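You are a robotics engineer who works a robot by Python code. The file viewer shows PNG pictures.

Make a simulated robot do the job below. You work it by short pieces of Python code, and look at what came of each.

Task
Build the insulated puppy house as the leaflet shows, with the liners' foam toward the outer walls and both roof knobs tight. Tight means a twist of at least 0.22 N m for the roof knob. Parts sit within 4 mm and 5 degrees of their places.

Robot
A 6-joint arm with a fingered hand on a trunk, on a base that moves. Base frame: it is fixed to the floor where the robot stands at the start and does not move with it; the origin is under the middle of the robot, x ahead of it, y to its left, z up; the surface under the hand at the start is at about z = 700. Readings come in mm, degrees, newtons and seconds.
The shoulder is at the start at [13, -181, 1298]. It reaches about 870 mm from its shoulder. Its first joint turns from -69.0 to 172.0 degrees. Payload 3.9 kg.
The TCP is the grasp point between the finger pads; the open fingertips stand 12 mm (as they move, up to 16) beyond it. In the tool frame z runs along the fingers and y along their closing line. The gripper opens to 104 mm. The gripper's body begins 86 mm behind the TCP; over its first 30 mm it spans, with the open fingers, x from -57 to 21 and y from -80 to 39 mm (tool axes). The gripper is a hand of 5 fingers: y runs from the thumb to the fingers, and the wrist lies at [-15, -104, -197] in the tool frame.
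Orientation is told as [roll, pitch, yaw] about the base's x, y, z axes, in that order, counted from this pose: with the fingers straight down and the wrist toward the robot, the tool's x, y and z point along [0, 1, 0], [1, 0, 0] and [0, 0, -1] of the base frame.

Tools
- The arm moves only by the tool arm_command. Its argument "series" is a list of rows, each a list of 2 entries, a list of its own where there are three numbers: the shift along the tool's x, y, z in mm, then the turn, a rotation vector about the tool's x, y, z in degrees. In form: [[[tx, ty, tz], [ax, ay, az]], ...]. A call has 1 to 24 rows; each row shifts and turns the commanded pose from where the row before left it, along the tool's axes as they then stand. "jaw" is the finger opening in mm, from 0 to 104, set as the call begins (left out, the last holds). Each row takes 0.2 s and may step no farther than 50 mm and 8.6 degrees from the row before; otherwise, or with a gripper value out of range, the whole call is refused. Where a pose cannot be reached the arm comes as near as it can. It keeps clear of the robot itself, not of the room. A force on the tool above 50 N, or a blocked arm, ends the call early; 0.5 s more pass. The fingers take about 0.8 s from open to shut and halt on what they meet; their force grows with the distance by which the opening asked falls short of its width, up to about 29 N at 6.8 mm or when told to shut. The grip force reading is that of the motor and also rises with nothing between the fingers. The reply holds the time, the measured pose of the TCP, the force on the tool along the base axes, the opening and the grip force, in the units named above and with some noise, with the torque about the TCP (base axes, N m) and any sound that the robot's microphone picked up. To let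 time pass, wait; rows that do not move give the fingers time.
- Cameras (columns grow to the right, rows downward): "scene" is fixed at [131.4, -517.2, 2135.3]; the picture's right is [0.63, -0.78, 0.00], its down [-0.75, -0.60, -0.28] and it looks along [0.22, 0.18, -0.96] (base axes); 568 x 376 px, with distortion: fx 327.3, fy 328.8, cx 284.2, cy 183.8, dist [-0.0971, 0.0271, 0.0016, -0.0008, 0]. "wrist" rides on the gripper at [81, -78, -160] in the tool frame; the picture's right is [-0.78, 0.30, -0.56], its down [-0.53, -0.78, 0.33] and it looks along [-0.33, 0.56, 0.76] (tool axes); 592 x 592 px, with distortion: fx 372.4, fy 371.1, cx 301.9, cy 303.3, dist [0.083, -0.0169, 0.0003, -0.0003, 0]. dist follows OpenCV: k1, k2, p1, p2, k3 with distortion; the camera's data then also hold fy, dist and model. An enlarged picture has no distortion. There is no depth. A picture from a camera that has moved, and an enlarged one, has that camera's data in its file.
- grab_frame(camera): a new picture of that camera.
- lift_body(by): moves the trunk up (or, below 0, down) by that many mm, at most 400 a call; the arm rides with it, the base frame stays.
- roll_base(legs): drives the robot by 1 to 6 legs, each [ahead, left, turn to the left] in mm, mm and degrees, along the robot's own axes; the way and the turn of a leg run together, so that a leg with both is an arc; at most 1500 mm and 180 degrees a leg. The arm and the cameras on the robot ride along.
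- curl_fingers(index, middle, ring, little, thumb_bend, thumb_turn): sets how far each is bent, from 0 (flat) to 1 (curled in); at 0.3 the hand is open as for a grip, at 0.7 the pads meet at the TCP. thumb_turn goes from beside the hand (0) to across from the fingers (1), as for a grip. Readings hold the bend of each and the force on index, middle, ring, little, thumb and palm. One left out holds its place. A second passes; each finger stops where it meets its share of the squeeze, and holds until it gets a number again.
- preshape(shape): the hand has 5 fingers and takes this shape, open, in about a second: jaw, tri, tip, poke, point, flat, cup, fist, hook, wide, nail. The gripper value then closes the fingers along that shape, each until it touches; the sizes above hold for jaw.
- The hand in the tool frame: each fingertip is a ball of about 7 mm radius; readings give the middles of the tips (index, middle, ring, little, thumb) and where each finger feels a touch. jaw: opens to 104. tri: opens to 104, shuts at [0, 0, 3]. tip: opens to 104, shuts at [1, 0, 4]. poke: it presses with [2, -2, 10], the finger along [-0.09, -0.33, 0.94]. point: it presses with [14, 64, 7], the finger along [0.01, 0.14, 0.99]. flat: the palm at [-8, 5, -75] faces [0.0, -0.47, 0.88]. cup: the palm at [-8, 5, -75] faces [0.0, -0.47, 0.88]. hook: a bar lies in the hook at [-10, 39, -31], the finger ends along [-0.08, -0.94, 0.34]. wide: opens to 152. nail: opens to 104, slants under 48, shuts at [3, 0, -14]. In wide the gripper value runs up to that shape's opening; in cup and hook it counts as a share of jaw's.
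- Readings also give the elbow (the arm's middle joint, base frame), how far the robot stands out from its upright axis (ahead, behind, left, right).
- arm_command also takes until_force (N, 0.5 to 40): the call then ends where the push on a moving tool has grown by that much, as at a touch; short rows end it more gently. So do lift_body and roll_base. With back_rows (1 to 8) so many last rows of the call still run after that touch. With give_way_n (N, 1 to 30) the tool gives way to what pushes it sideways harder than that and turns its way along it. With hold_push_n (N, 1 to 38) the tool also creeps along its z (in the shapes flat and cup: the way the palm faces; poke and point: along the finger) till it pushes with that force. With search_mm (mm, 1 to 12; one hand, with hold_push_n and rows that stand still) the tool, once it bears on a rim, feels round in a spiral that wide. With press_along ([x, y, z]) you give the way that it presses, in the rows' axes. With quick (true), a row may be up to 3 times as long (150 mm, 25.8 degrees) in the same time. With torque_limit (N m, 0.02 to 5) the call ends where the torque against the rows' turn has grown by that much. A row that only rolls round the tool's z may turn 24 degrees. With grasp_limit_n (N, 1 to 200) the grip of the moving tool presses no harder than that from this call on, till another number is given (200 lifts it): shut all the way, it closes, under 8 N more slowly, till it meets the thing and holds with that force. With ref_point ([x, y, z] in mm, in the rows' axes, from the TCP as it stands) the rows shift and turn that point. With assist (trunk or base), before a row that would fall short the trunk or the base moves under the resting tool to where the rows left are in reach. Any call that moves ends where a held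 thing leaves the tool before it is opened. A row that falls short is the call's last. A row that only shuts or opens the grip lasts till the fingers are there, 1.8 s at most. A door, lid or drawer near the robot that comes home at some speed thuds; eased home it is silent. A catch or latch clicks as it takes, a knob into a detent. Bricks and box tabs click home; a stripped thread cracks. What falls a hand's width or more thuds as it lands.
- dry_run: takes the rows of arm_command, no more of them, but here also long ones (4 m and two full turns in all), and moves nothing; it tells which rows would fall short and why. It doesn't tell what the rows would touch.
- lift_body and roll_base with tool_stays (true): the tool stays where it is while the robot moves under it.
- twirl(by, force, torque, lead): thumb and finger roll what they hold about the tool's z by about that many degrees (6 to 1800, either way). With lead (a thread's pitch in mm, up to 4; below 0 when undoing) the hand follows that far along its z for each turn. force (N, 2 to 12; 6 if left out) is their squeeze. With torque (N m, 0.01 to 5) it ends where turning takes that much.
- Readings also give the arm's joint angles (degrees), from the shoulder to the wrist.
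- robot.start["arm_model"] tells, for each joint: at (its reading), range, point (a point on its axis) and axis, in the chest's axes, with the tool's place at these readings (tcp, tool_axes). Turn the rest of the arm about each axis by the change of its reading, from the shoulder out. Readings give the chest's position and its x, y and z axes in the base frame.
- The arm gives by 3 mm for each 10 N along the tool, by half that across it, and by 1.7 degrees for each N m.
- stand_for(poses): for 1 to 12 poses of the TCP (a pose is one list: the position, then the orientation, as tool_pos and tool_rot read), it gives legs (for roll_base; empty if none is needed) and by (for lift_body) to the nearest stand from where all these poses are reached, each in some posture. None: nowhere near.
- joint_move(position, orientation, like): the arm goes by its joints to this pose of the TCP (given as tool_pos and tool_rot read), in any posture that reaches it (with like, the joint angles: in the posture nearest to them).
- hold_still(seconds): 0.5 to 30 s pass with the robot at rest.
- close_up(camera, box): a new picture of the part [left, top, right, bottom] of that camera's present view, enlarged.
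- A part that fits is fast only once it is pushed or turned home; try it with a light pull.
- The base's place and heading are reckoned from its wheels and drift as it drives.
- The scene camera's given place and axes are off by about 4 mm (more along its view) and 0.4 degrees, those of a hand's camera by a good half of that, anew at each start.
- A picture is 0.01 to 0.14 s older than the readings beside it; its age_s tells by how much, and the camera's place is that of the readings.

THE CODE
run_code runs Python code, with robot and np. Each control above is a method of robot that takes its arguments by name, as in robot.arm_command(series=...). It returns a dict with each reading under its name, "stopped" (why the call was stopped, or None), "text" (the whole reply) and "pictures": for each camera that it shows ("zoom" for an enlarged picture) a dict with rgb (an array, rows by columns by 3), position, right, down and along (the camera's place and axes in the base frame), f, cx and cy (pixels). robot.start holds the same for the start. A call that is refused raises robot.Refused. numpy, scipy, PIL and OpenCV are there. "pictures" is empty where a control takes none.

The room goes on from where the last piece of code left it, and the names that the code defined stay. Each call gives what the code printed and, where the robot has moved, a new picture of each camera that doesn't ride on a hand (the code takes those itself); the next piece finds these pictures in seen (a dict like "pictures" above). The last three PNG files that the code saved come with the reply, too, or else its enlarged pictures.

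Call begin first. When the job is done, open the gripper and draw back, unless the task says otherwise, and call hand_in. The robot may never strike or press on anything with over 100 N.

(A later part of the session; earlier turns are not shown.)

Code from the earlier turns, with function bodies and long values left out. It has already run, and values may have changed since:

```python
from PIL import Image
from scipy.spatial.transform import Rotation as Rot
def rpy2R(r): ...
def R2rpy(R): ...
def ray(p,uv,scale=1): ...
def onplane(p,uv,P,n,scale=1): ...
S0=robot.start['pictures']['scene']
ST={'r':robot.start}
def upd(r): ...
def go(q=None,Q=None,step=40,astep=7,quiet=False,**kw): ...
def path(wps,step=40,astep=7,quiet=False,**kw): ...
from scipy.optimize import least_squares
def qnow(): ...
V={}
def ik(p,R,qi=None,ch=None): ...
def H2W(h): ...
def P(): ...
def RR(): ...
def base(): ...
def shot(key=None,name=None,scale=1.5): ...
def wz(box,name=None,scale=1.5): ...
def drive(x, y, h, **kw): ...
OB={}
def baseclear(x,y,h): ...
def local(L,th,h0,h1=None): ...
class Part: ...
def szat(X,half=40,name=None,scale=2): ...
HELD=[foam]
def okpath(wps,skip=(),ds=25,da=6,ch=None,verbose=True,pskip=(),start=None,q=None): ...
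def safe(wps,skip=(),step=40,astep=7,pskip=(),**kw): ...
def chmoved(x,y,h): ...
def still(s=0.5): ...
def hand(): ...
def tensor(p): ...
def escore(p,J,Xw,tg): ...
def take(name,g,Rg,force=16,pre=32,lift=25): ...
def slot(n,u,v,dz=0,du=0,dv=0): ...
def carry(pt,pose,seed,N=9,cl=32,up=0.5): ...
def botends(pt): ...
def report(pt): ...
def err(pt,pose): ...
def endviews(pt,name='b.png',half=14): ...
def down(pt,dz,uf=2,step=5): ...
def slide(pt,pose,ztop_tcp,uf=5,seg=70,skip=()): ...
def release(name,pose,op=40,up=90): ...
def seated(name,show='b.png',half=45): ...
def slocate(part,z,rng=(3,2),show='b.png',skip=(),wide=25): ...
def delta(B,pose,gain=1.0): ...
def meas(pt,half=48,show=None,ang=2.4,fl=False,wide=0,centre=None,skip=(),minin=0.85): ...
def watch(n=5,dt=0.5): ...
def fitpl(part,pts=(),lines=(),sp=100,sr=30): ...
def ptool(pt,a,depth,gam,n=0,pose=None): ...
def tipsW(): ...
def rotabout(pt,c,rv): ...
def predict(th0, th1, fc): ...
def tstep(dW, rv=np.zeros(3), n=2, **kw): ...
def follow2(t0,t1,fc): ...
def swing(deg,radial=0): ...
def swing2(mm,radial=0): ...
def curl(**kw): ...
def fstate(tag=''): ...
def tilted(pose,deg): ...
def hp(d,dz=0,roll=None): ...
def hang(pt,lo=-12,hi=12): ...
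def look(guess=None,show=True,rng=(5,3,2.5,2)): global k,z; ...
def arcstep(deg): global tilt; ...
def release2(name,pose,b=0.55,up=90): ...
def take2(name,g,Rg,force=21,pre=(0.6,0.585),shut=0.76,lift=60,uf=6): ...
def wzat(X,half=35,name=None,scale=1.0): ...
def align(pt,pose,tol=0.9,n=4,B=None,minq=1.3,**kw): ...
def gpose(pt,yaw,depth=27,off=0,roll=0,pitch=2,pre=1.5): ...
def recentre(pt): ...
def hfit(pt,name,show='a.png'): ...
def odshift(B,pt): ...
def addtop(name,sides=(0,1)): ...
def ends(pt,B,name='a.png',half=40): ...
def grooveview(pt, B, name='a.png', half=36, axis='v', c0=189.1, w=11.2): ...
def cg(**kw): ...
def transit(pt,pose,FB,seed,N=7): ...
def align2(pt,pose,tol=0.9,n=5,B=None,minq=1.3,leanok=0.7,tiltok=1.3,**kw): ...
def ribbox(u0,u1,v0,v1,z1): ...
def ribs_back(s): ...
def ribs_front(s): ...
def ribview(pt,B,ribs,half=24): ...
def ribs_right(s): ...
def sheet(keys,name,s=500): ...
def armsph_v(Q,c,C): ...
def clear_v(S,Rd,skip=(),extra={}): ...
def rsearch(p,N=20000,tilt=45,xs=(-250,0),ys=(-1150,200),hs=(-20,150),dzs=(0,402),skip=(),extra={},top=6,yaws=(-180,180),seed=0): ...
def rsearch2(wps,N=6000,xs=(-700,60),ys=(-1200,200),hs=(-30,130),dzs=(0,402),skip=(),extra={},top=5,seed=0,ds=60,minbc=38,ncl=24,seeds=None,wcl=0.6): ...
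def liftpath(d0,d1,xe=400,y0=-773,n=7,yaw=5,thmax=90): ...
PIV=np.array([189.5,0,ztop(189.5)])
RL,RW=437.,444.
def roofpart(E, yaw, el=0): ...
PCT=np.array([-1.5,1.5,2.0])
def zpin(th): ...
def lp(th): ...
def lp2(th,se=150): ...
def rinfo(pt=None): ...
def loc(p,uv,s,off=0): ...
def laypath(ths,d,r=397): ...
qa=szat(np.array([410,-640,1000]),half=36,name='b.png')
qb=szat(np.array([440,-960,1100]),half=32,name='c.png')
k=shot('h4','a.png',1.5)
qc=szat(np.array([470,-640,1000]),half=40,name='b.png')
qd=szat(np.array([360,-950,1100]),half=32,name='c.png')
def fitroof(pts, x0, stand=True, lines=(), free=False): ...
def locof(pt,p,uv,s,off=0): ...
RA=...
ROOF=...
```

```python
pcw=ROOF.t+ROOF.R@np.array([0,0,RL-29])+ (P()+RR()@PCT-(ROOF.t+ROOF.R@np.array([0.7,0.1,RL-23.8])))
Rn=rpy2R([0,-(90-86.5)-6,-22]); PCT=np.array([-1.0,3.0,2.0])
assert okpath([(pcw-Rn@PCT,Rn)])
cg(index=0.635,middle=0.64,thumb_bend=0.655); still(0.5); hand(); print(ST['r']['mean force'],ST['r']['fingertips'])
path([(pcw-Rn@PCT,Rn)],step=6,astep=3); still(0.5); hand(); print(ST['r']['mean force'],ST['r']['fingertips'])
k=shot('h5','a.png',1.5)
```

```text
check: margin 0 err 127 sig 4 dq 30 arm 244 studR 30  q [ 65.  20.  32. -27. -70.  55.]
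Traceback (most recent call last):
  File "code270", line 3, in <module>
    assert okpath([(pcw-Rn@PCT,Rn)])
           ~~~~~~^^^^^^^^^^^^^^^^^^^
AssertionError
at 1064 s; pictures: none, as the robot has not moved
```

```python
b=base(); print(b)
for dx,dy in ((40,20),(60,30),(80,40),(60,60)):
    ch=chmoved(b[0]+dx,b[1]+dy,b[2]); q0,e=ik(P(),RR(),qnow(),ch); print(dx,dy,q0,e); okpath([(pcw-Rn@PCT,Rn)],ch=ch,q=q0)
cg(index=0.635,middle=0.64,thumb_bend=0.655); still(0.5); hand(); print(ST['r']['mean force'],ST['r']['fingertips'])
drive(b[0]+60,b[1]+35,b[2],tool_stays=True); hand(); print(qnow())
```

```text
[-444.6 -907.6   50.7]
40 20 [ 51.3  27.5  58.5  -6.  -70.6  30.8] 0.004170654335516821
  check: margin 35 err 0 sig 65 dq 6 arm 234 studR 16  q [ 62.  21.  37. -29. -74.  58.]
60 30 [ 45.8  28.9  67.9  -3.9 -75.3  32.1] 0.005457042182122926
  check: margin 34 err 0 sig 89 dq 5 arm 233 studR 16  q [ 55.  22.  50. -26. -81.  56.]
80 40 [ 40.8  30.4  76.1  -2.  -79.3  33.8] 0.0001606338487224221
  check: margin 29 err 0 sig 107 dq 5 arm 233 studR 16  q [ 50.  22.  60. -24. -86.  55.]
60 60 [ 41.8  33.3  72.5   0.8 -76.5  32.6] 0.00012904939262265165
  check: margin 32 err 0 sig 98 dq 5 arm 233 studR 16  q [ 51.  25.  57. -22. -83.  54.]
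  curl [0.64, 0.66, 0.97, 0.97, 0.58, 1.0] ff [0.1, 0.1, 0.0, 0.1, 0.5, 0.0] open 20.6 F [0.6 0.1 0.4]  []
  open 22.6 g 0.9 ff [0.1, 0.0, 0.0, 0.1, 0.4, 0.0] touch [None, None, None, None, [-6.6, -13.2, 3.6]]
[-0.41, 0.09, -0.13] [[8.2, 18.6, 2.0], [-11.3, 17.6, -1.9], [-24.0, -13.4, -58.5], [-34.7, -11.9, -61.7], [-2.3, -18.4, 2.1]]
t 1068.9 W [ 421.1 -761.6 1110.3] H [ -80.3 -472.6 1110.3] rpy [  0.  -10.7   4.2] F [-0.8  0.   0.2] M [0.02, 0.0, -0.03] open 32.2 g 0.1  
base [-385.5 -871.    50.6] stands out [640.0, 319.0, 285.0, 611.0]
  open 32.2 g 0.1 ff [0.0, 0.0, 0.1, 0.0, 0.6, 0.0] touch [None, None, None, None, [-9.7, -21.3, 5.2]]
[ 44.2  29.5  69.9  -3.3 -75.8  32.6]
at 1069 s; pictures: scene
```

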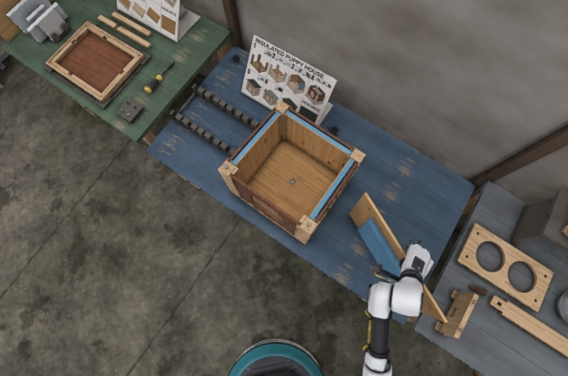

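```python
print(ST['r']['bend'],ST['r']['fingertips'])
cg(thumb_bend=0.67); hand(); print(ST['r']['fingertips']); still(0.5); hand(); print(ST['r']['bend'],ST['r']['fingertips'])
k=shot('h5','a.png',1.5)
```

```text
[0.64, 0.66, 0.97, 0.97, 0.66, 1.0] [[8.2, 18.6, 2.0], [-11.3, 17.6, -1.9], [-24.0, -13.4, -58.5], [-34.7, -11.9, -61.7], [-6.6, -26.7, 4.8]]
  curl [0.61, 0.66, 0.97, 0.97, 0.76, 1.0] ff [6.6, 0.1, 0.0, 0.0, 7.0, 0.1] open 8.4 F [-1.5 -1.1  0.8]  []
  open 8.4 g 6.9 ff [6.6, 0.1, 0.0, 0.0, 7.0, 0.1] touch [[9.7, 14.6, 3.8], None, None, None, [1.0, 0.1, 0.6]]
[[8.3, 18.7, 3.6], [-11.3, 17.6, -1.9], [-24.0, -13.4, -58.5], [-34.7, -11.9, -61.7], [4.0, -4.1, 1.0]]
  open 16.0 g 1.8 ff [1.4, 0.1, 0.0, 0.1, 1.9, 0.0] touch [[9.9, 7.6, 0.8], None, None, None, [-5.0, -9.5, 4.7]]
[0.68, 0.66, 0.97, 0.97, 0.68, 1.0] [[8.1, 13.2, 1.8], [-11.3, 17.6, -1.9], [-24.0, -13.4, -58.5], [-34.7, -11.9, -61.7], [-3.7, -14.9, 3.7]]
at 1072 s; pictures: scene, a.png
```

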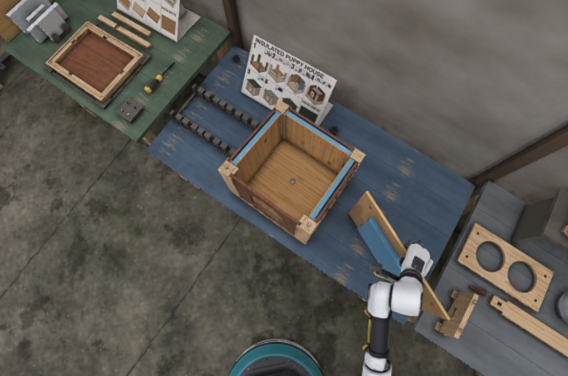

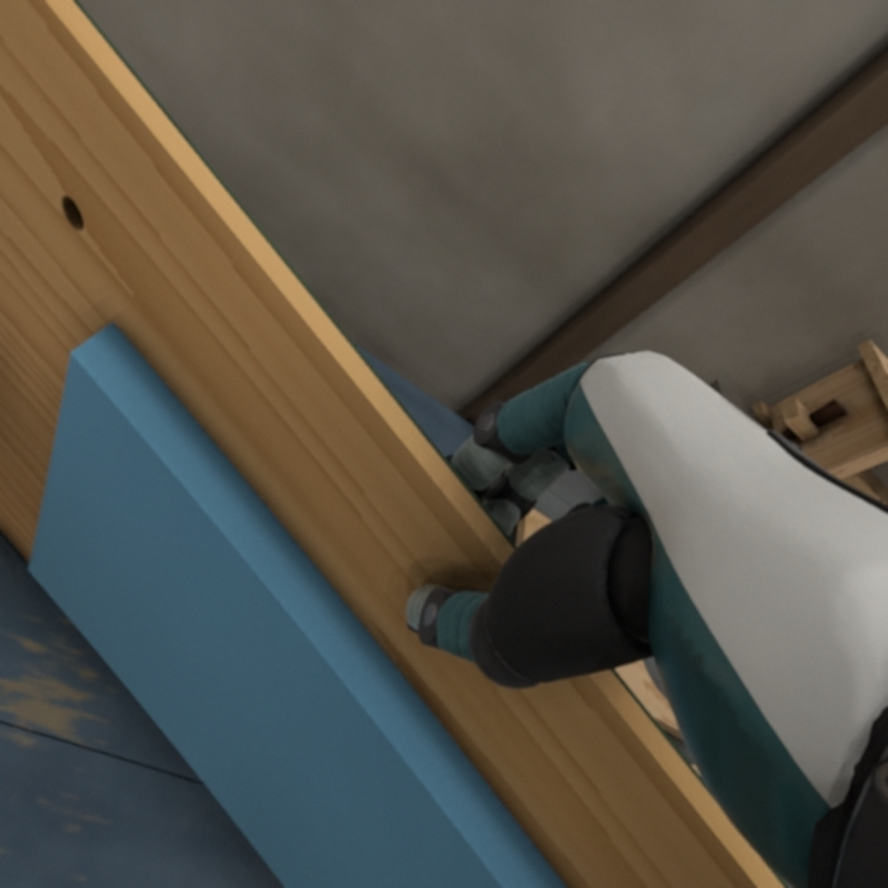

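```python
for i in range(3): still(0.7); print(ST['r']['bend'],ST['r']['finger forces'],ST['r']['fingertips'][0],ST['r']['fingertips'][4])
path([((P()+pcw-Rn@PCT)/2,rpy2R([0,-10,-9]))],step=6,astep=3); hand(); print(ST['r']['bend'],ST['r']['fingertips'])
path([(pcw-Rn@PCT,Rn)],step=6,astep=3); still(0.7); hand(); print(ST['r']['mean force'],ST['r']['bend'],ST['r']['fingertips'])
k=shot('h6','a.png',1.5)
```

```text
[0.67, 0.66, 0.97, 0.97, 0.68, 1.0] [2.3, 0.1, 0.0, 0.1, 3.0, 0.0] [7.9, 13.4, 2.0] [-1.5, -14.4, 3.4]
[0.67, 0.66, 0.97, 0.97, 0.68, 1.0] [2.3, 0.0, 0.0, 0.0, 2.9, 0.1] [7.9, 13.4, 2.0] [-1.5, -14.4, 3.4]
[0.67, 0.66, 0.97, 0.97, 0.68, 1.0] [2.4, 0.0, 0.0, 0.1, 2.9, 0.0] [7.9, 13.4, 2.0] [-1.5, -14.4, 3.4]
t 1075.1 W [ 421.4 -761.  1110.7] H [ -80.  -472.  1110.7] rpy [ 0.2 -9.9 -9. ] F [ 0.1  0.2 -0.7] M [0.04, 0.03, -0.04] open 10.4 g 0.6  
  open 10.4 g 0.6 ff [1.1, 0.0, 0.0, 0.1, 1.7, 0.1] touch [[9.5, 6.6, 0.9], None, None, None, [-1.4, -5.4, 2.2]]
[0.69, 0.66, 0.97, 0.97, 0.64, 1.0] [[8.1, 12.4, 1.4], [-11.3, 17.6, -1.9], [-24.0, -13.4, -58.5], [-34.7, -11.9, -61.7], [-0.6, -10.9, 1.2]]
t 1077.1 W [ 421.  -763.7 1109.4] H [ -80.6 -474.7 1109.4] rpy [ -0.4  -9.3 -21.9] F [-0.1 -0.1 -0.7] M [0.01, 0.0, 0.01] open 7.7 g 1.9 STOP: stopped in row 5: the held thing left the tool; the commanded pose is now the measured one
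  open 11.2 g 0.4 ff [0.0, 0.0, 0.0, 0.0, 0.5, 0.1] touch [None, None, None, None, [-0.5, -6.3, 4.8]]
[-0.17, -0.01, 0.34] [0.7, 0.66, 0.97, 0.97, 0.69, 1.0] [[8.4, 10.8, 1.6], [-11.3, 17.6, -1.9], [-23.8, -12.5, -58.4], [-34.7, -11.9, -61.7], [-1.5, -13.0, 4.2]]
at 1078 s; pictures: scene, a.png
```

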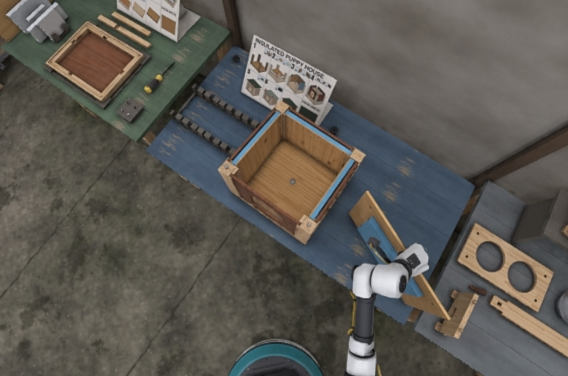

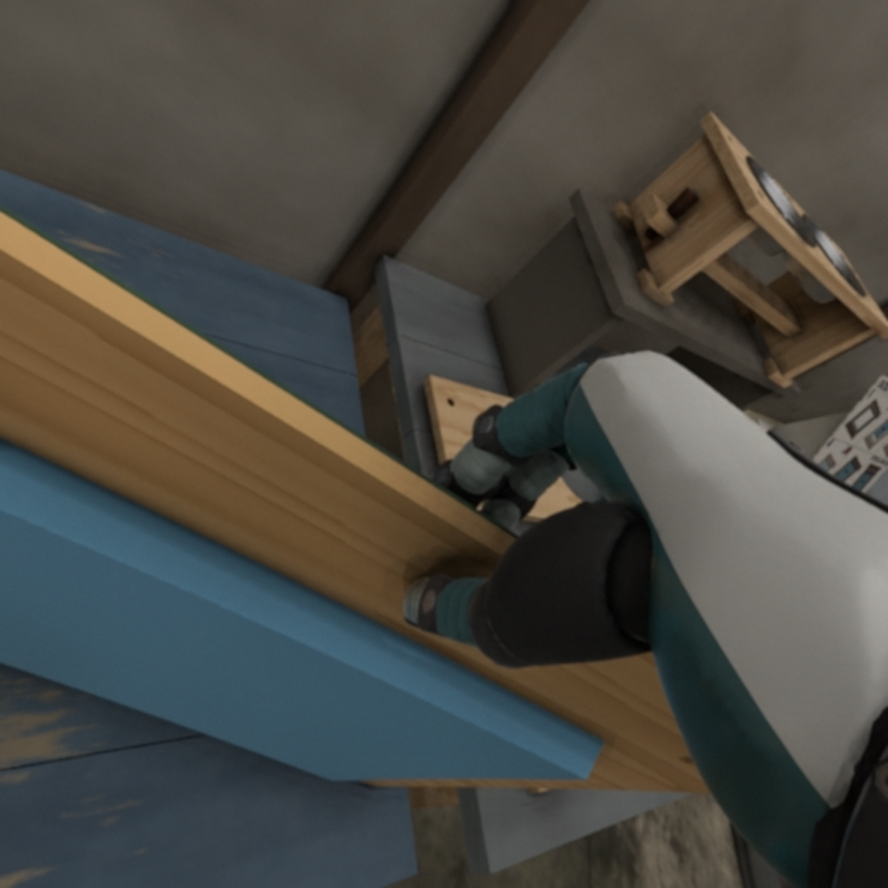

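```python
def fs(): r=ST['r']; print('   bend',r['bend'],'ff',r['finger forces'],'tips',[r['fingertips'][i] for i in (0,1,4)],'M',r['moment'],'F',r.get('mean force'))
cg(index=0.8,thumb_bend=0.8); still(0.7); fs()
for m in (0.67,0.685,0.70):
    cg(middle=m); still(0.5); fs()
```

```text
curl [0.71, 0.66, 0.97, 0.97, 0.7, 1.0] ff [17.8, 0.0, 3.2, 0.1, 19.1, 0.1] open 5.7 F [-2.  -3.2  0.2]  []
   bend [0.71, 0.66, 0.97, 0.97, 0.7, 1.0] ff [18.7, 0.1, 4.8, 0.0, 18.3, 0.1] tips [[12.3, 8.6, -0.2], [-11.3, 17.6, -1.9], [2.3, -9.1, 2.7]] M [-0.17, 0.08, -0.24] F [-1.46, -2.94, 0.09]
  curl [0.71, 0.7, 0.97, 0.97, 0.7, 1.0] ff [15.6, 18.5, 0.0, 0.0, 18.8, 0.1] open 6.0 F [-2.2 -1.9  0.9]  []
   bend [0.71, 0.7, 0.97, 0.97, 0.7, 1.0] ff [16.4, 17.9, 0.1, 0.0, 18.5, 0.0] tips [[12.2, 8.3, -0.3], [-12.7, 8.7, 2.3], [1.1, -10.0, 4.2]] M [-0.1, 0.08, -0.11] F [-1.08, -2.04, 1.16]
  curl [0.71, 0.67, 0.97, 0.97, 0.7, 1.0] ff [18.4, 0.2, 0.5, 0.0, 19.3, 0.1] open 5.5 F [-1.6 -2.1 -0.2]  []
   bend [0.71, 0.67, 0.97, 0.97, 0.7, 1.0] ff [18.4, 0.5, 0.0, 0.0, 19.4, 0.1] tips [[12.3, 9.1, 0.0], [-11.9, 12.8, 2.5], [2.2, -8.9, 2.5]] M [0.01, 0.04, -0.2] F [-1.62, -2.95, 0.16]
  curl [0.71, 0.67, 0.97, 0.97, 0.69, 1.0] ff [12.1, 17.6, 0.0, 0.0, 20.8, 0.0] open 6.1 F [-2.  -2.6  3.7]  []
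   bend [0.71, 0.67, 0.97, 0.97, 0.69, 1.0] ff [12.0, 17.5, 0.1, 0.0, 20.8, 0.0] tips [[12.1, 7.4, -0.5], [-10.8, 8.7, 6.1], [1.7, -11.0, 4.6]] M [-0.29, -0.05, -0.04] F [-1.64, -2.47, 3.32]
at 1084 s; pictures: scene
```

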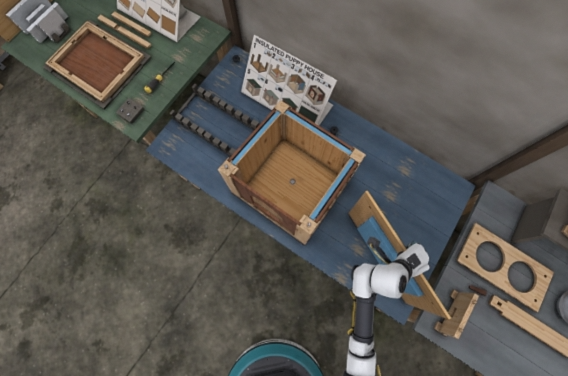

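```python
still(0.5); hand(); fs(); print(ST['r']['fingertips'])
k=shot('h7'); z=wz([240,280,380,420],'a.png',1.5)
qc=szat(P(),half=24,name='b.png')
```

```text
open 6.1 g 24.8 ff [12.1, 17.5, 0.0, 0.0, 20.7, 0.1] touch [[12.1, 2.6, -0.8], [-11.2, 5.5, 10.3], None, None, [1.6, -6.0, 4.8]]
   bend [0.71, 0.67, 0.97, 0.97, 0.69, 1.0] ff [12.1, 17.5, 0.0, 0.0, 20.7, 0.1] tips [[12.1, 7.4, -0.5], [-10.8, 8.7, 6.1], [1.7, -11.0, 4.6]] M [-0.31, -0.07, -0.05] F [-1.27, -2.91, 3.17]
[[12.1, 7.4, -0.5], [-10.8, 8.7, 6.1], [-23.8, -12.8, -57.9], [-34.6, -12.1, -62.0], [1.7, -11.0, 4.6]]
at 1085 s; pictures: scene, a.png, b.png
```

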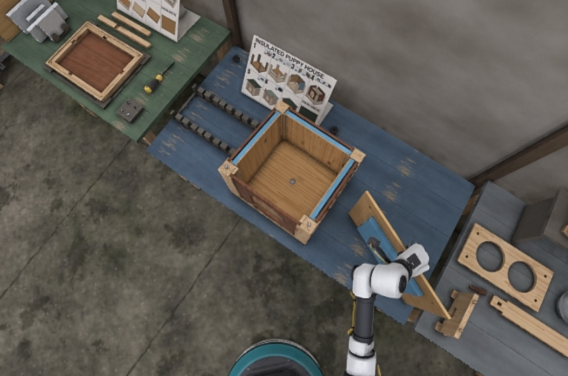

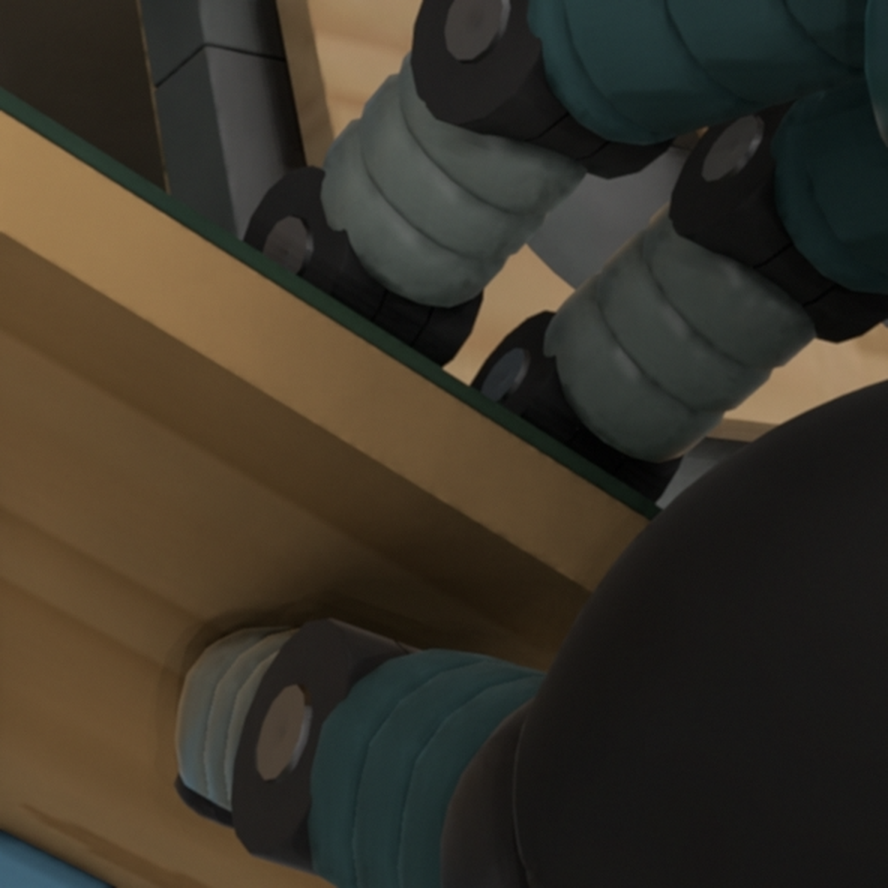

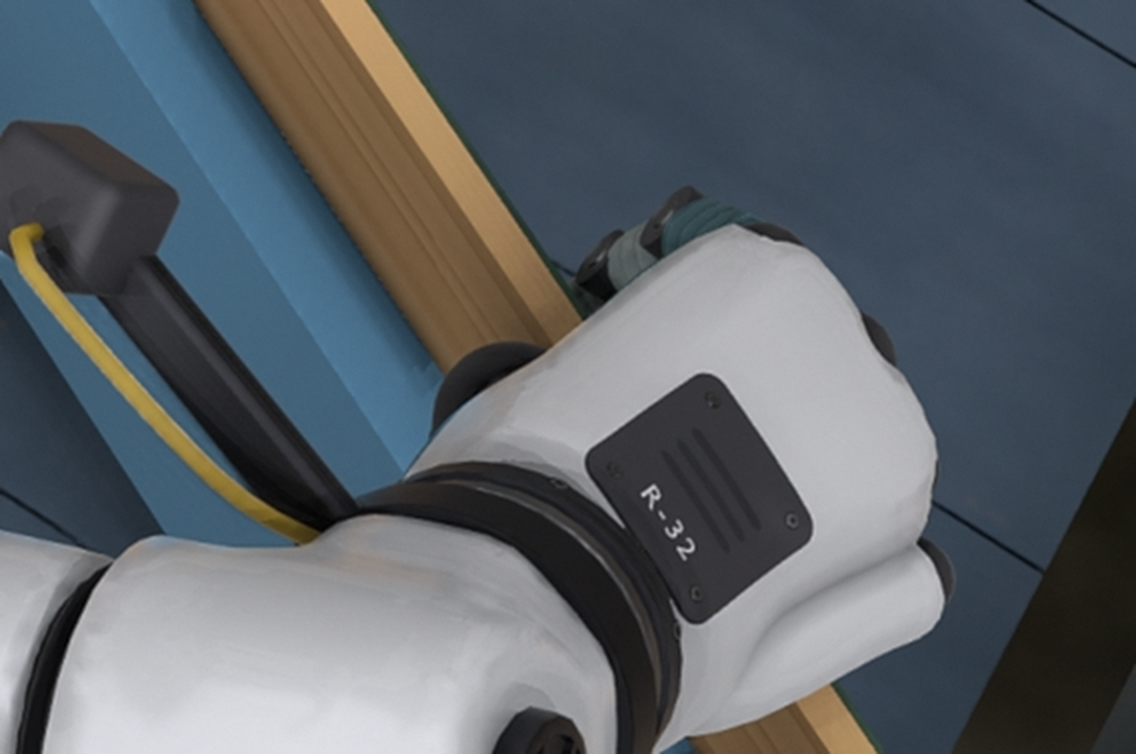

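```python
z0=P()[2]
for i in range(5):
    r=tstep([0,0,2],n=1); print(r['mean force'],P())
    if P()[2]-z0>3.5: break
still(2.0); hand(); fs()
k=shot('h8','a.png',1.5)
```

```text
H [ -80.5 -473.4 1111.5] F(H) [-1.3 -2.6  1.9] ff [12.1, 15.9, 0.0, 0.1, 20.5, 0.0] 
[-1.45, -2.3, 2.21] [ 420.9 -762.4 1111.5]
  H [ -80.3 -473.4 1111.9] F(H) [-1.6 -2.7 -0.7] ff [12.5, 13.3, 0.0, 0.1, 20.1, 0.0] 
[-0.9, -1.93, -0.32] [ 421.1 -762.4 1111.9]
  H [ -80.  -473.5 1111.6] F(H) [-1.1 -0.6 -7.7] ff [15.5, 1.3, 0.1, 0.0, 17.5, 0.0] 
[-0.43, -1.35, -5.28] [ 421.4 -762.5 1111.6]
  H [ -80.3 -473.9 1114.4] F(H) [-0.3 -0.9 -8.7] ff [12.2, 7.2, 0.1, 0.1, 19.9, 0.0] 
[-0.22, -0.32, -9.38] [ 421.2 -762.9 1114.4]
  H [ -78.9 -473.4 1115. ] F(H) [ -0.4   0.2 -11.6] ff [11.3, 8.0, 0.0, 0.0, 20.0, 0.0] 
[-0.2, -0.09, -11.24] [ 422.5 -762.3 1115. ]
  open 5.6 g 19.8 ff [11.5, 7.7, 0.0, 0.0, 20.0, 0.0] touch [[12.3, 2.6, -1.0], [-10.5, 5.1, 4.0], None, None, [0.7, -5.0, 4.5]]
   bend [0.71, 0.67, 0.97, 0.97, 0.69, 1.0] ff [11.5, 7.7, 0.0, 0.0, 20.0, 0.0] tips [[11.7, 7.9, 0.4], [-9.8, 8.9, 5.7], [1.6, -9.6, 3.0]] M [-0.07, 0.07, -0.05] F [-0.09, 0.05, -11.48]
at 1091 s; pictures: scene, a.png
```

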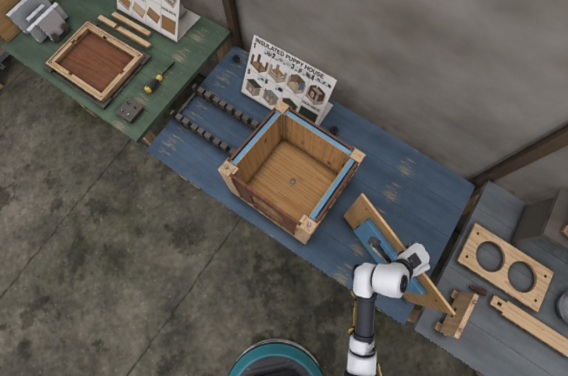

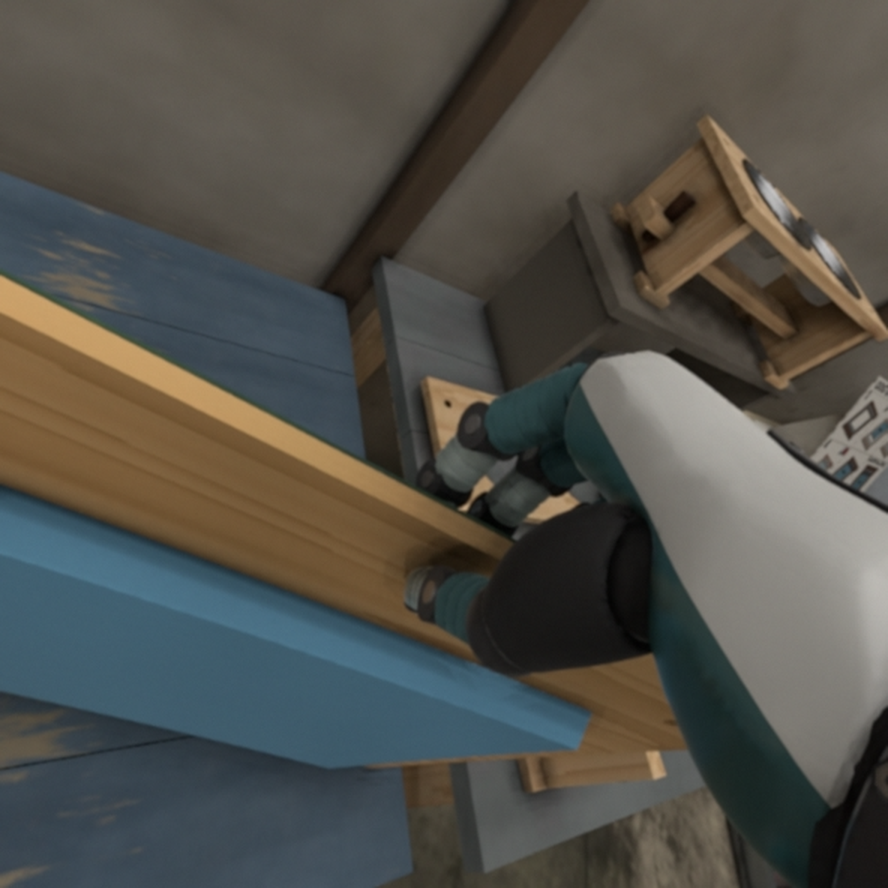

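```python
tstep([0,0,12],n=4); still(1); hand(); k0=shot('h9')
path([(P()+[0,10,0],rpy2R([0,-9.5,-2]))],step=3,astep=1.2); still(1.5); hand(); fs()
k=shot('h10','a.png',1.5)
r=go(P()+[0,0,-25],RR(),step=3,until_force=4); still(0.5); print(P(),ST['r']['mean force'])
qc=szat(np.array([430,-620,1000]),half=40,name='b.png'); qd=szat(np.array([430,-940,1100]),half=32,name='c.png')
```

```text
H [ -80.  -474.1 1132.1] F(H) [ -0.5   0.8 -11.5] ff [11.5, 7.9, 0.0, 0.0, 20.0, 0.1] 
  open 5.6 g 19.7 ff [11.5, 7.8, 0.1, 0.0, 19.9, 0.1] touch [[12.3, 2.8, -1.0], [-10.5, 5.2, 4.8], None, None, [1.0, -4.6, 3.9]]
t 1098.1 W [ 422.  -751.  1131.6] H [ -78.8 -462.1 1131.6] rpy [ 0.5 -9.6 -1.9] F [  0.1  -0.1 -12. ] M [-0.09, 0.01, 0.01] open 6.1 g 19.3  
  open 6.1 g 19.3 ff [11.5, 7.8, 0.0, 0.1, 20.0, 0.1] touch [[11.5, 2.9, -1.2], [-10.3, 5.7, 5.0], None, None, [1.0, -5.3, 4.2]]
   bend [0.71, 0.67, 0.97, 0.97, 0.69, 1.0] ff [11.5, 7.8, 0.0, 0.1, 20.0, 0.1] tips [[11.7, 7.9, 0.4], [-9.8, 8.9, 5.7], [1.6, -9.6, 3.0]] M [-0.05, 0.02, -0.05] F [0.06, 0.11, -11.56]
t 1101.9 W [ 420.7 -752.5 1115.8] H [ -80.2 -463.5 1115.8] rpy [ 0.5 -9.6 -1.9] F [ 0.   0.7 -9.4] M [-0.03, 0.07, 0.02] open 6.0 g 19.8 STOP: stopped in row 9: the force on the tool changed by as much as was asked; the commanded pose now lies on the row's line, as far along as the tool got
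[ 420.6 -752.4 1115.8] [0.06, 0.56, -9.19]
at 1102 s; pictures: scene, a.png, b.png, c.png
```

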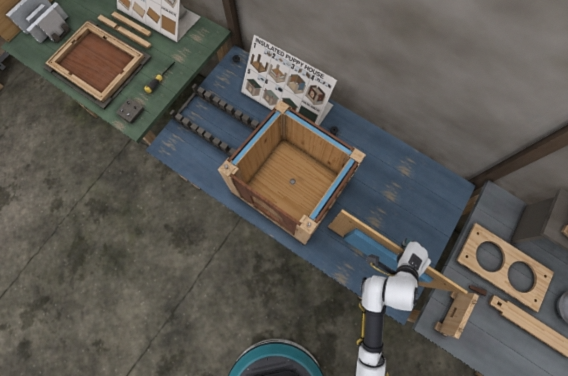

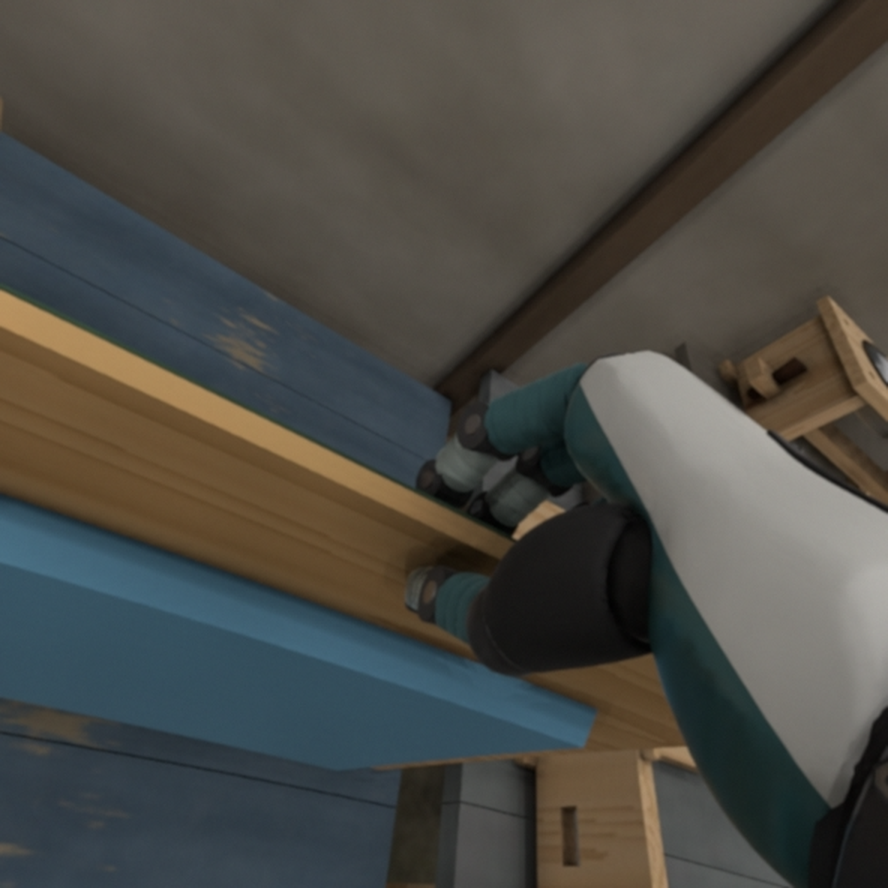

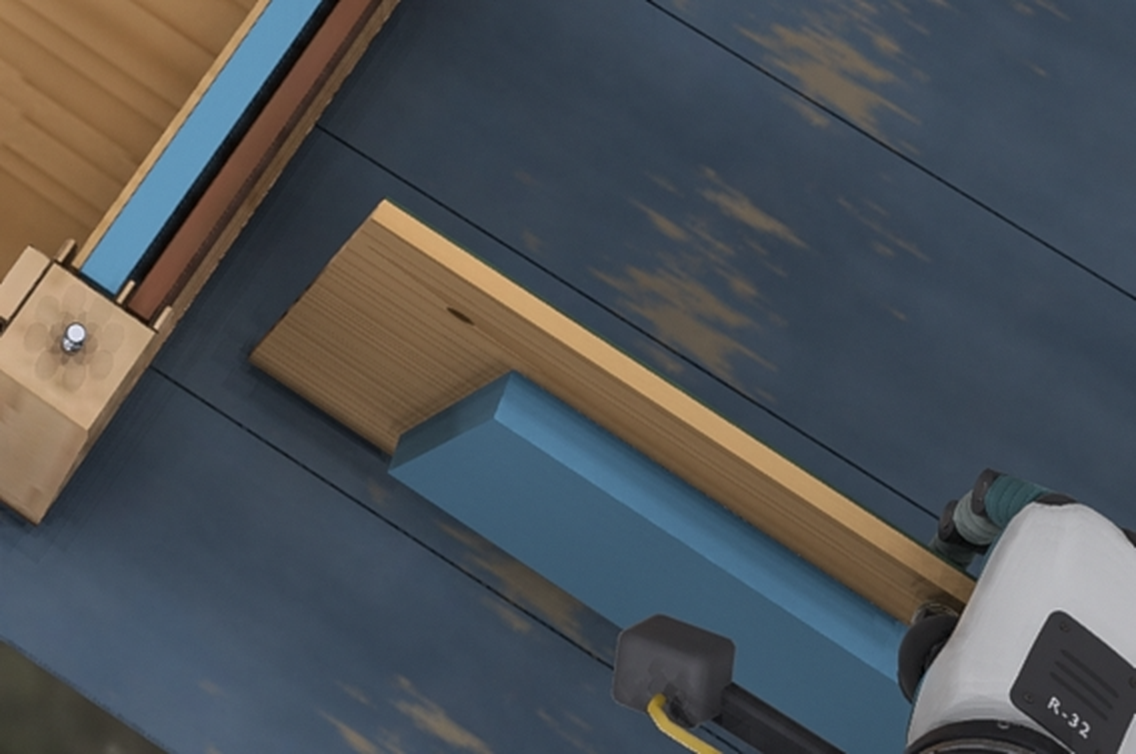

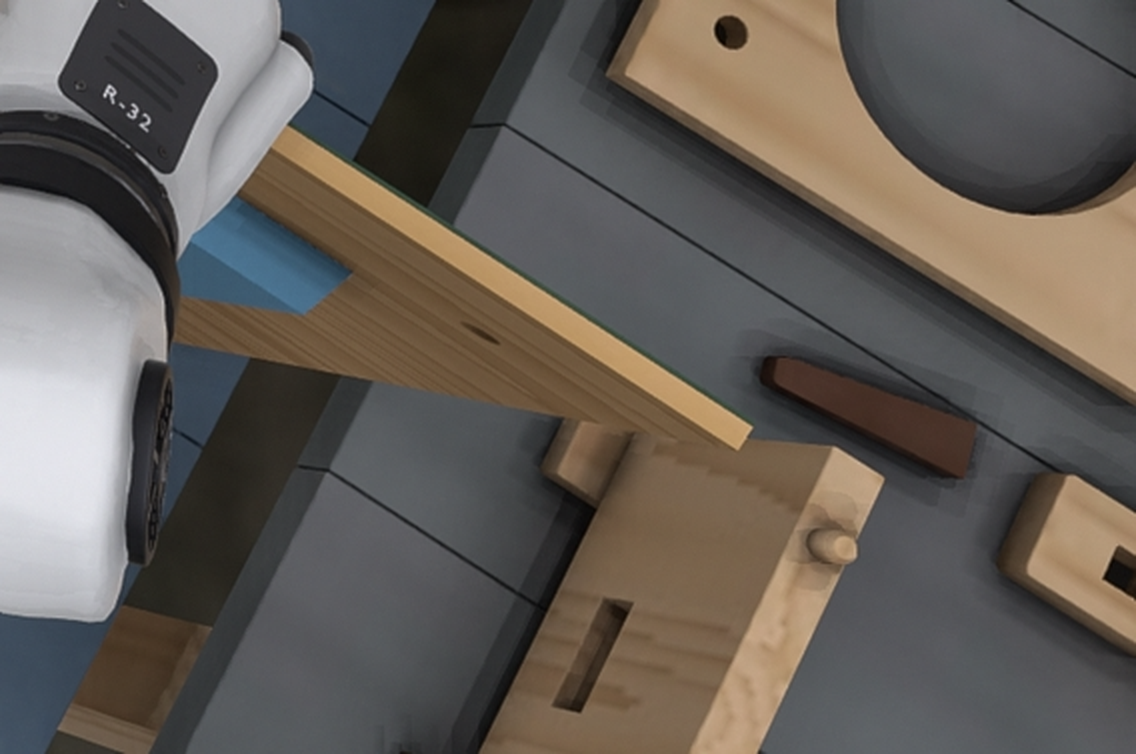

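```python
ROOF=fitroof([(qc,(372,217),2,(-222,-4.25,0)),(qc,(385,199),2,(-222,3.3,0)),(qc,(249,357),2,(-222,-4.25,RL)),(qd,(739,450),2,(222,-4.25,0)),(qd,(752,428),2,(222,3.3,0)),(qc,(460,316),2,(-176,-4.25,60)),(qd,(480,332),2,(176,-4.25,60))],[425,-755,1137,4,87,0],stand=False); PCT=np.array([1.2,-0.6,3.0]); rinfo(); print(ROOF.c())
print((tipsW()-ROOF.t)@ROOF.R-[0,0,RL])
ROOF.attach(); HELD[:]=[ROOF]; print(R2rpy(RR()), Rot.from_matrix(ROOF.rel[0]@np.array([[-1,0,0],[0,1,0],[0,0,-1.]]).T).as_rotvec(degrees=True))
def roofpose(th,s=None,v=0,lift=0):
    # plate's underside on the posts' rear top edge; s: front edge to that edge
    s=S0R if s is None else s; t=np.radians(th); d=np.array([-np.cos(t),0,np.sin(t)]); n=np.array([np.sin(t),0,np.cos(t)])
    return roofpart(H2W(PIV+d*s+n*(4.25+lift)+[0,v,0]),3.13,th)
S0R=(189.5+165)/np.cos(np.radians(8))+60; print('front edge to pivot',S0R)
def rtool(pt): return ROOF.tool_for(pt.R,pt.t)
st_=rtool(roofpart(H2W(np.array([205,0,1358.])),3.13,87)); print(st_[0],R2rpy(st_[1]))
w=[st_]+[rtool(roofpose(t)) for t in (63,50)]; print([(p.round(),R2rpy(R).round()) for p,R in w+[rtool(roofpose(8))]])
print('C1'); r=rsearch2(w,top=6,N=40000,dzs=(0,10),xs=(-350,80),ys=(-1000,100),hs=(0,130))
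print('C2'); r=rsearch2([rtool(roofpose(t)) for t in (50,30,8)],top=6,N=15000,dzs=(0,10),ys=(-1100,100),hs=(0,130))
```

```text
fit [ 418.8 -748.  1140.6    4.4   86.8    0. ] res 0.3
  roof yaw 4.4 (house 3.1) side tilt(right up) -0.0 elev 86.8 pinch local a 3.4 n 0.0 depth 27.9
[[ 421.8 -525.1  704. ]
 [ 397.6 -526.9 1140.3]
 [ 430.3 -524.4  704.5]
 [ 406.1 -526.3 1140.8]
 [ 455.6 -967.8  704. ]
 [ 431.5 -969.7 1140.3]
 [ 464.1 -967.1  704.5]
 [ 439.9 -969.  1140.8]]
[[ -6.2   9.2 -24.3]
 [ 15.3   8.5 -29.5]
 [ 26.3 -21.5  31.2]
 [ 37.1 -22.5  35.4]
 [  2.   -8.8 -28.9]]
[ 0.5 -9.6 -1.9] [ 6.4  0.2 -6.2]
front edge to pivot 417.9838744578501
[ 681.9 -278.6 1333.2] [ 0.5 -9.4 -3.1]
[(array([ 682., -279., 1333.]), array([ 0., -9., -3.])), (array([ 491., -289., 1330.]), array([  4., -33.,  -4.])), (array([ 416., -293., 1282.]), array([  6., -46.,  -6.])), (array([ 277., -301., 1037.]), array([ 76., -84., -73.]))]
C1
  17 [-140. -510.   59.    2.] m17 s45 cl82 WD [ 89.  24.  28. -27. -79.  35.] [ 29.  -6. 116. -66. -77.  33.]
  16 [-138. -518.   61.    3.] m16 s46 cl80 WD [ 89.  25.  29. -27. -79.  35.] [ 30.  -5. 116. -67. -78.  33.]
  16 [-162. -392.   49.    5.] m16 s52 cl70 WD [ 87.  23.  32. -20. -78.  26.] [ 26.  -1. 128. -51. -79.  25.]
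  16 [-168. -388.   50.    4.] m16 s48 cl67 WD [ 88.  25.  31. -20. -77.  26.] [ 25.   4. 128. -49. -82.  27.]
  15 [-136. -497.   59.    6.] m15 s59 cl74 WD [ 86.  25.  35. -25. -83.  33.] [ 29.  -6. 119. -66. -78.  30.]
  15 [-118. -549.   63.    8.] m15 s56 cl79 postFR [ 87.  25.  33. -28. -83.  36.] [ 31.  -8. 114. -72. -78.  35.]
C2
  36 [-334. -521.   64.    6.] m36 s126 cl97 WD [ 37.  30.  90. -39. -75.  53.] [   7.   15.   61. -119.  -79.  134.]
  36 [-303. -449.   57.    3.] m36 s143 cl97 WD [ 30.  28. 103. -36. -78.  49.] [  -2.   14.   72. -122.  -76.  135.]
  36 [-326. -521.   61.    1.] m36 s123 cl97 WD [ 38.  25.  90. -42. -73.  51.] [   8.   13.   59. -122.  -78.  135.]
  35 [-360. -492.   62.    9.] m35 s125 cl97 WD [ 36.  34.  89. -34. -72.  54.] [   6.   19.   61. -117.  -77.  137.]
  35 [-355. -451.   64.    8.] m36 s87 cl97 WD [ 23.  50. 100. -23. -79.  63.] [  -3.   23.   68. -110.  -79.  136.]
  35 [-316. -543.   63.    6.] m35 s123 cl97 WD [ 39.  24.  89. -44. -74.  51.] [   9.   12.   59. -122.  -79.  133.]
at 1102 s; pictures: none, as the robot has not moved
```

```python
v=ROOF.c().mean(0)-S0['position']; ROOF.t=ROOF.t+v/v[2]*(-4); ROOF.attach(); rinfo()
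upd(robot.lift_body(by=0.0)) if False else None
st_=rtool(roofpart(H2W(np.array([203,0,1357.])),3.13,86.8)); print(st_[0],R2rpy(st_[1]))
b=base(); print(b,ST['r']['trunk travel left (down, up)'])
for FB in [(-160,-395),(-150,-395),(-140,-400),(-150,-420),(-130,-420),(-140,-370)]:
    ch=chmoved(*FB,b[2]); q0,e=ik(*st_,np.array([87,23,32,-20,-78,26.]),ch); print(FB,'bc %.0f'%baseclear(*FB,b[2]),q0,e,'rel',st_[0][:2]-FB); okpath([rtool(roofpose(t)) for t in (63,)],ch=ch,start=st_,q=q0,pskip=list(OB))
for FB in [(-250,-400),(-300,-400),(-350,-400),(-400,-400)]:
    ch=chmoved(*FB,b[2]); q0,e=ik(*rtool(roofpose(55)),np.array([40,23,90,-30,-78,36.]),ch); print(FB,q0,e); okpath([rtool(roofpose(t)) for t in (45,30,20,8)],ch=ch,start=rtool(roofpose(55)),q=q0,pskip=list(OB))
okpath([(P()+[0,0,217],st_[1])],pskip=('table',))
```

```text
roof yaw 4.4 (house 3.1) side tilt(right up) -0.0 elev 86.8 pinch local a 2.5 n -0.7 depth 23.8
[ 679.  -277.9 1336.2] [ 0.5 -9.6 -3.1]
[-385.5 -871.1   50.6] [-444.0, 13.0]
(-160, -395) bc 206 [ 86.5  24.5  37.1 -19.6 -81.6  25.4] 0.030929269555621457 rel [839.  117.1]
  check: margin 14 err 0 sig 61 dq 18 arm 66 WD 8 part 1000000000  q [  47.   16.  113.  -33. -101.   23.]
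(-150, -395) bc 196 [ 83.7  24.5  43.  -18.7 -85.   25. ] 0.0009644094997114946 rel [829.  117.1]
  check: margin 13 err 0 sig 72 dq 16 arm 63 WD 8 part 1000000000  q [  47.   15.  115.  -34. -102.   22.]
(-140, -400) bc 186 [ 81.8  23.9  47.  -18.6 -87.5  25.2] 0.0030341205571251043 rel [819.  122.1]
  check: margin 12 err 0 sig 80 dq 15 arm 61 WD 8 part 1000000000  q [  48.   12.  115.  -37. -102.   21.]
(-150, -420) bc 198 [ 86.7  21.9  36.4 -21.6 -81.9  27.5] 0.02664043742897816 rel [829.  142.1]
  check: margin 15 err 0 sig 61 dq 18 arm 72 WD 8 part 1000000000  q [ 49.  10. 111. -39. -99.  22.]
(-130, -420) bc 178 [ 81.7  21.6  47.2 -20.3 -88.2  26.6] 0.003891490308400216 rel [809.  142.1]
  check: margin 13 err 0 sig 82 dq 14 arm 67 WD 8 part 1000000000  q [  49.    7.  114.  -42. -100.   19.]
(-140, -370) bc 183 [ 79.   27.2  52.9 -15.2 -90.3  23.1] 0.020626183742234672 rel [819.   92.1]
  check: margin 9 err 0 sig 88 dq 14 arm 54 WD 8 part 1000000000  q [  45.   19.  120.  -31. -106.   23.]
(-250, -400) [ 38.2  21.  109.9 -32.  -86.   34. ] 0.0014314413141476745
  check: margin 24 err 0 sig 130 dq 11 arm 50 WD 29 part 1000000000  q [ -11.    9.   84. -129.  -72.  135.]
(-300, -400) [ 41.1  25.4 100.4 -27.9 -80.   37.6] 7.950917549804553e-05
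  check: margin 31 err 0 sig 137 dq 10 arm 50 WD 29 part 1000000000  q [  -6.   13.   78. -125.  -71.  137.]
(-350, -400) [ 45.3  27.8  89.2 -25.7 -72.7  39.5] 5.581893888816566e-05
  check: margin 31 err 0 sig 135 dq 10 arm 50 WD 29 part 1000000000  q [   0.   17.   70. -123.  -70.  141.]
(-400, -400) [ 51.2  28.8  75.9 -25.4 -64.1  40.4] 0.001580703592057014
  check: margin 27 err 0 sig 122 dq 10 arm 50 WD 29 part 1000000000  q [   7.   20.   61. -122.  -69.  145.]
  check: margin 24 err 0 sig 92 dq 4 arm 261 studR 30 part 37 sillR q [ 78.  24.  54. -17. -91.  25.]
at 1102 s; pictures: none, as the robot has not moved
```

```python
p0=P(); Rc=st_[1]
safe([(p0+[0,0,10],RR())],step=3,pskip=('table',))
safe([(p0+[10,0,30],RR())],step=6,pskip=('table',),quiet=True)
safe([(np.array([p0[0]+28,p0[1]+1,1337]),Rc)],step=9,astep=1); still(1.0); hand(); fs()
k=shot('i0','a.png',1.5)
def cmp(a,b,name='b.png'):
    A=V[a]['rgb'].astype(float);B=V[b]['rgb'].astype(float); Image.fromarray(np.dstack([A[...,0],B[...,0],B[...,0]]).clip(0,255).astype(np.uint8)).resize((888,888),Image.BICUBIC).point(lambda v:min(255,int(v*1.3))).save(name)
cmp('h10','i0')
```

```text
check: margin 36 err 0 sig 108 dq 1 arm 261 studR 30 part 37 sillR q [ 49.  27.  66.  -9. -79.  37.]
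t 1103.6 W [ 421.3 -752.4 1124.6] H [ -79.6 -463.4 1124.6] rpy [ 0.5 -9.6 -1.9] F [ -0.3  -0.5 -11.6] M [-0.08, 0.03, 0.0] open 5.9 g 19.9  
  check: margin 36 err 0 sig 103 dq 4 arm 267 studR 30 part 37 sillR q [ 53.  27.  63.  -9. -79.  35.]
  check: margin 30 err 0 sig 66 dq 6 arm 283 studR 30 part 29 table q [ 85.  24.  39. -19. -83.  25.]
t 1110.2 W [ 449.4 -750.4 1338.7] H [ -51.4 -463.  1338.7] rpy [ 0.2 -9.8 -3.3] F [ -0.6  -0.3 -11.9] M [-0.02, 0.06, -0.01] open 5.9 g 19.4  
  open 5.9 g 20.1 ff [11.5, 7.9, 0.0, 0.0, 20.1, 0.0] touch [[11.2, 2.3, -0.8], [-11.5, 5.5, 5.9], None, None, [1.7, -4.3, 3.2]]
   bend [0.71, 0.67, 0.97, 0.97, 0.69, 1.0] ff [11.5, 7.9, 0.0, 0.0, 20.1, 0.0] tips [[11.7, 7.9, 0.4], [-9.8, 8.9, 5.7], [1.6, -9.6, 3.0]] M [-0.03, 0.06, 0.01] F [0.06, -0.27, -11.69]
at 1111 s; pictures: scene, a.png, b.png
```

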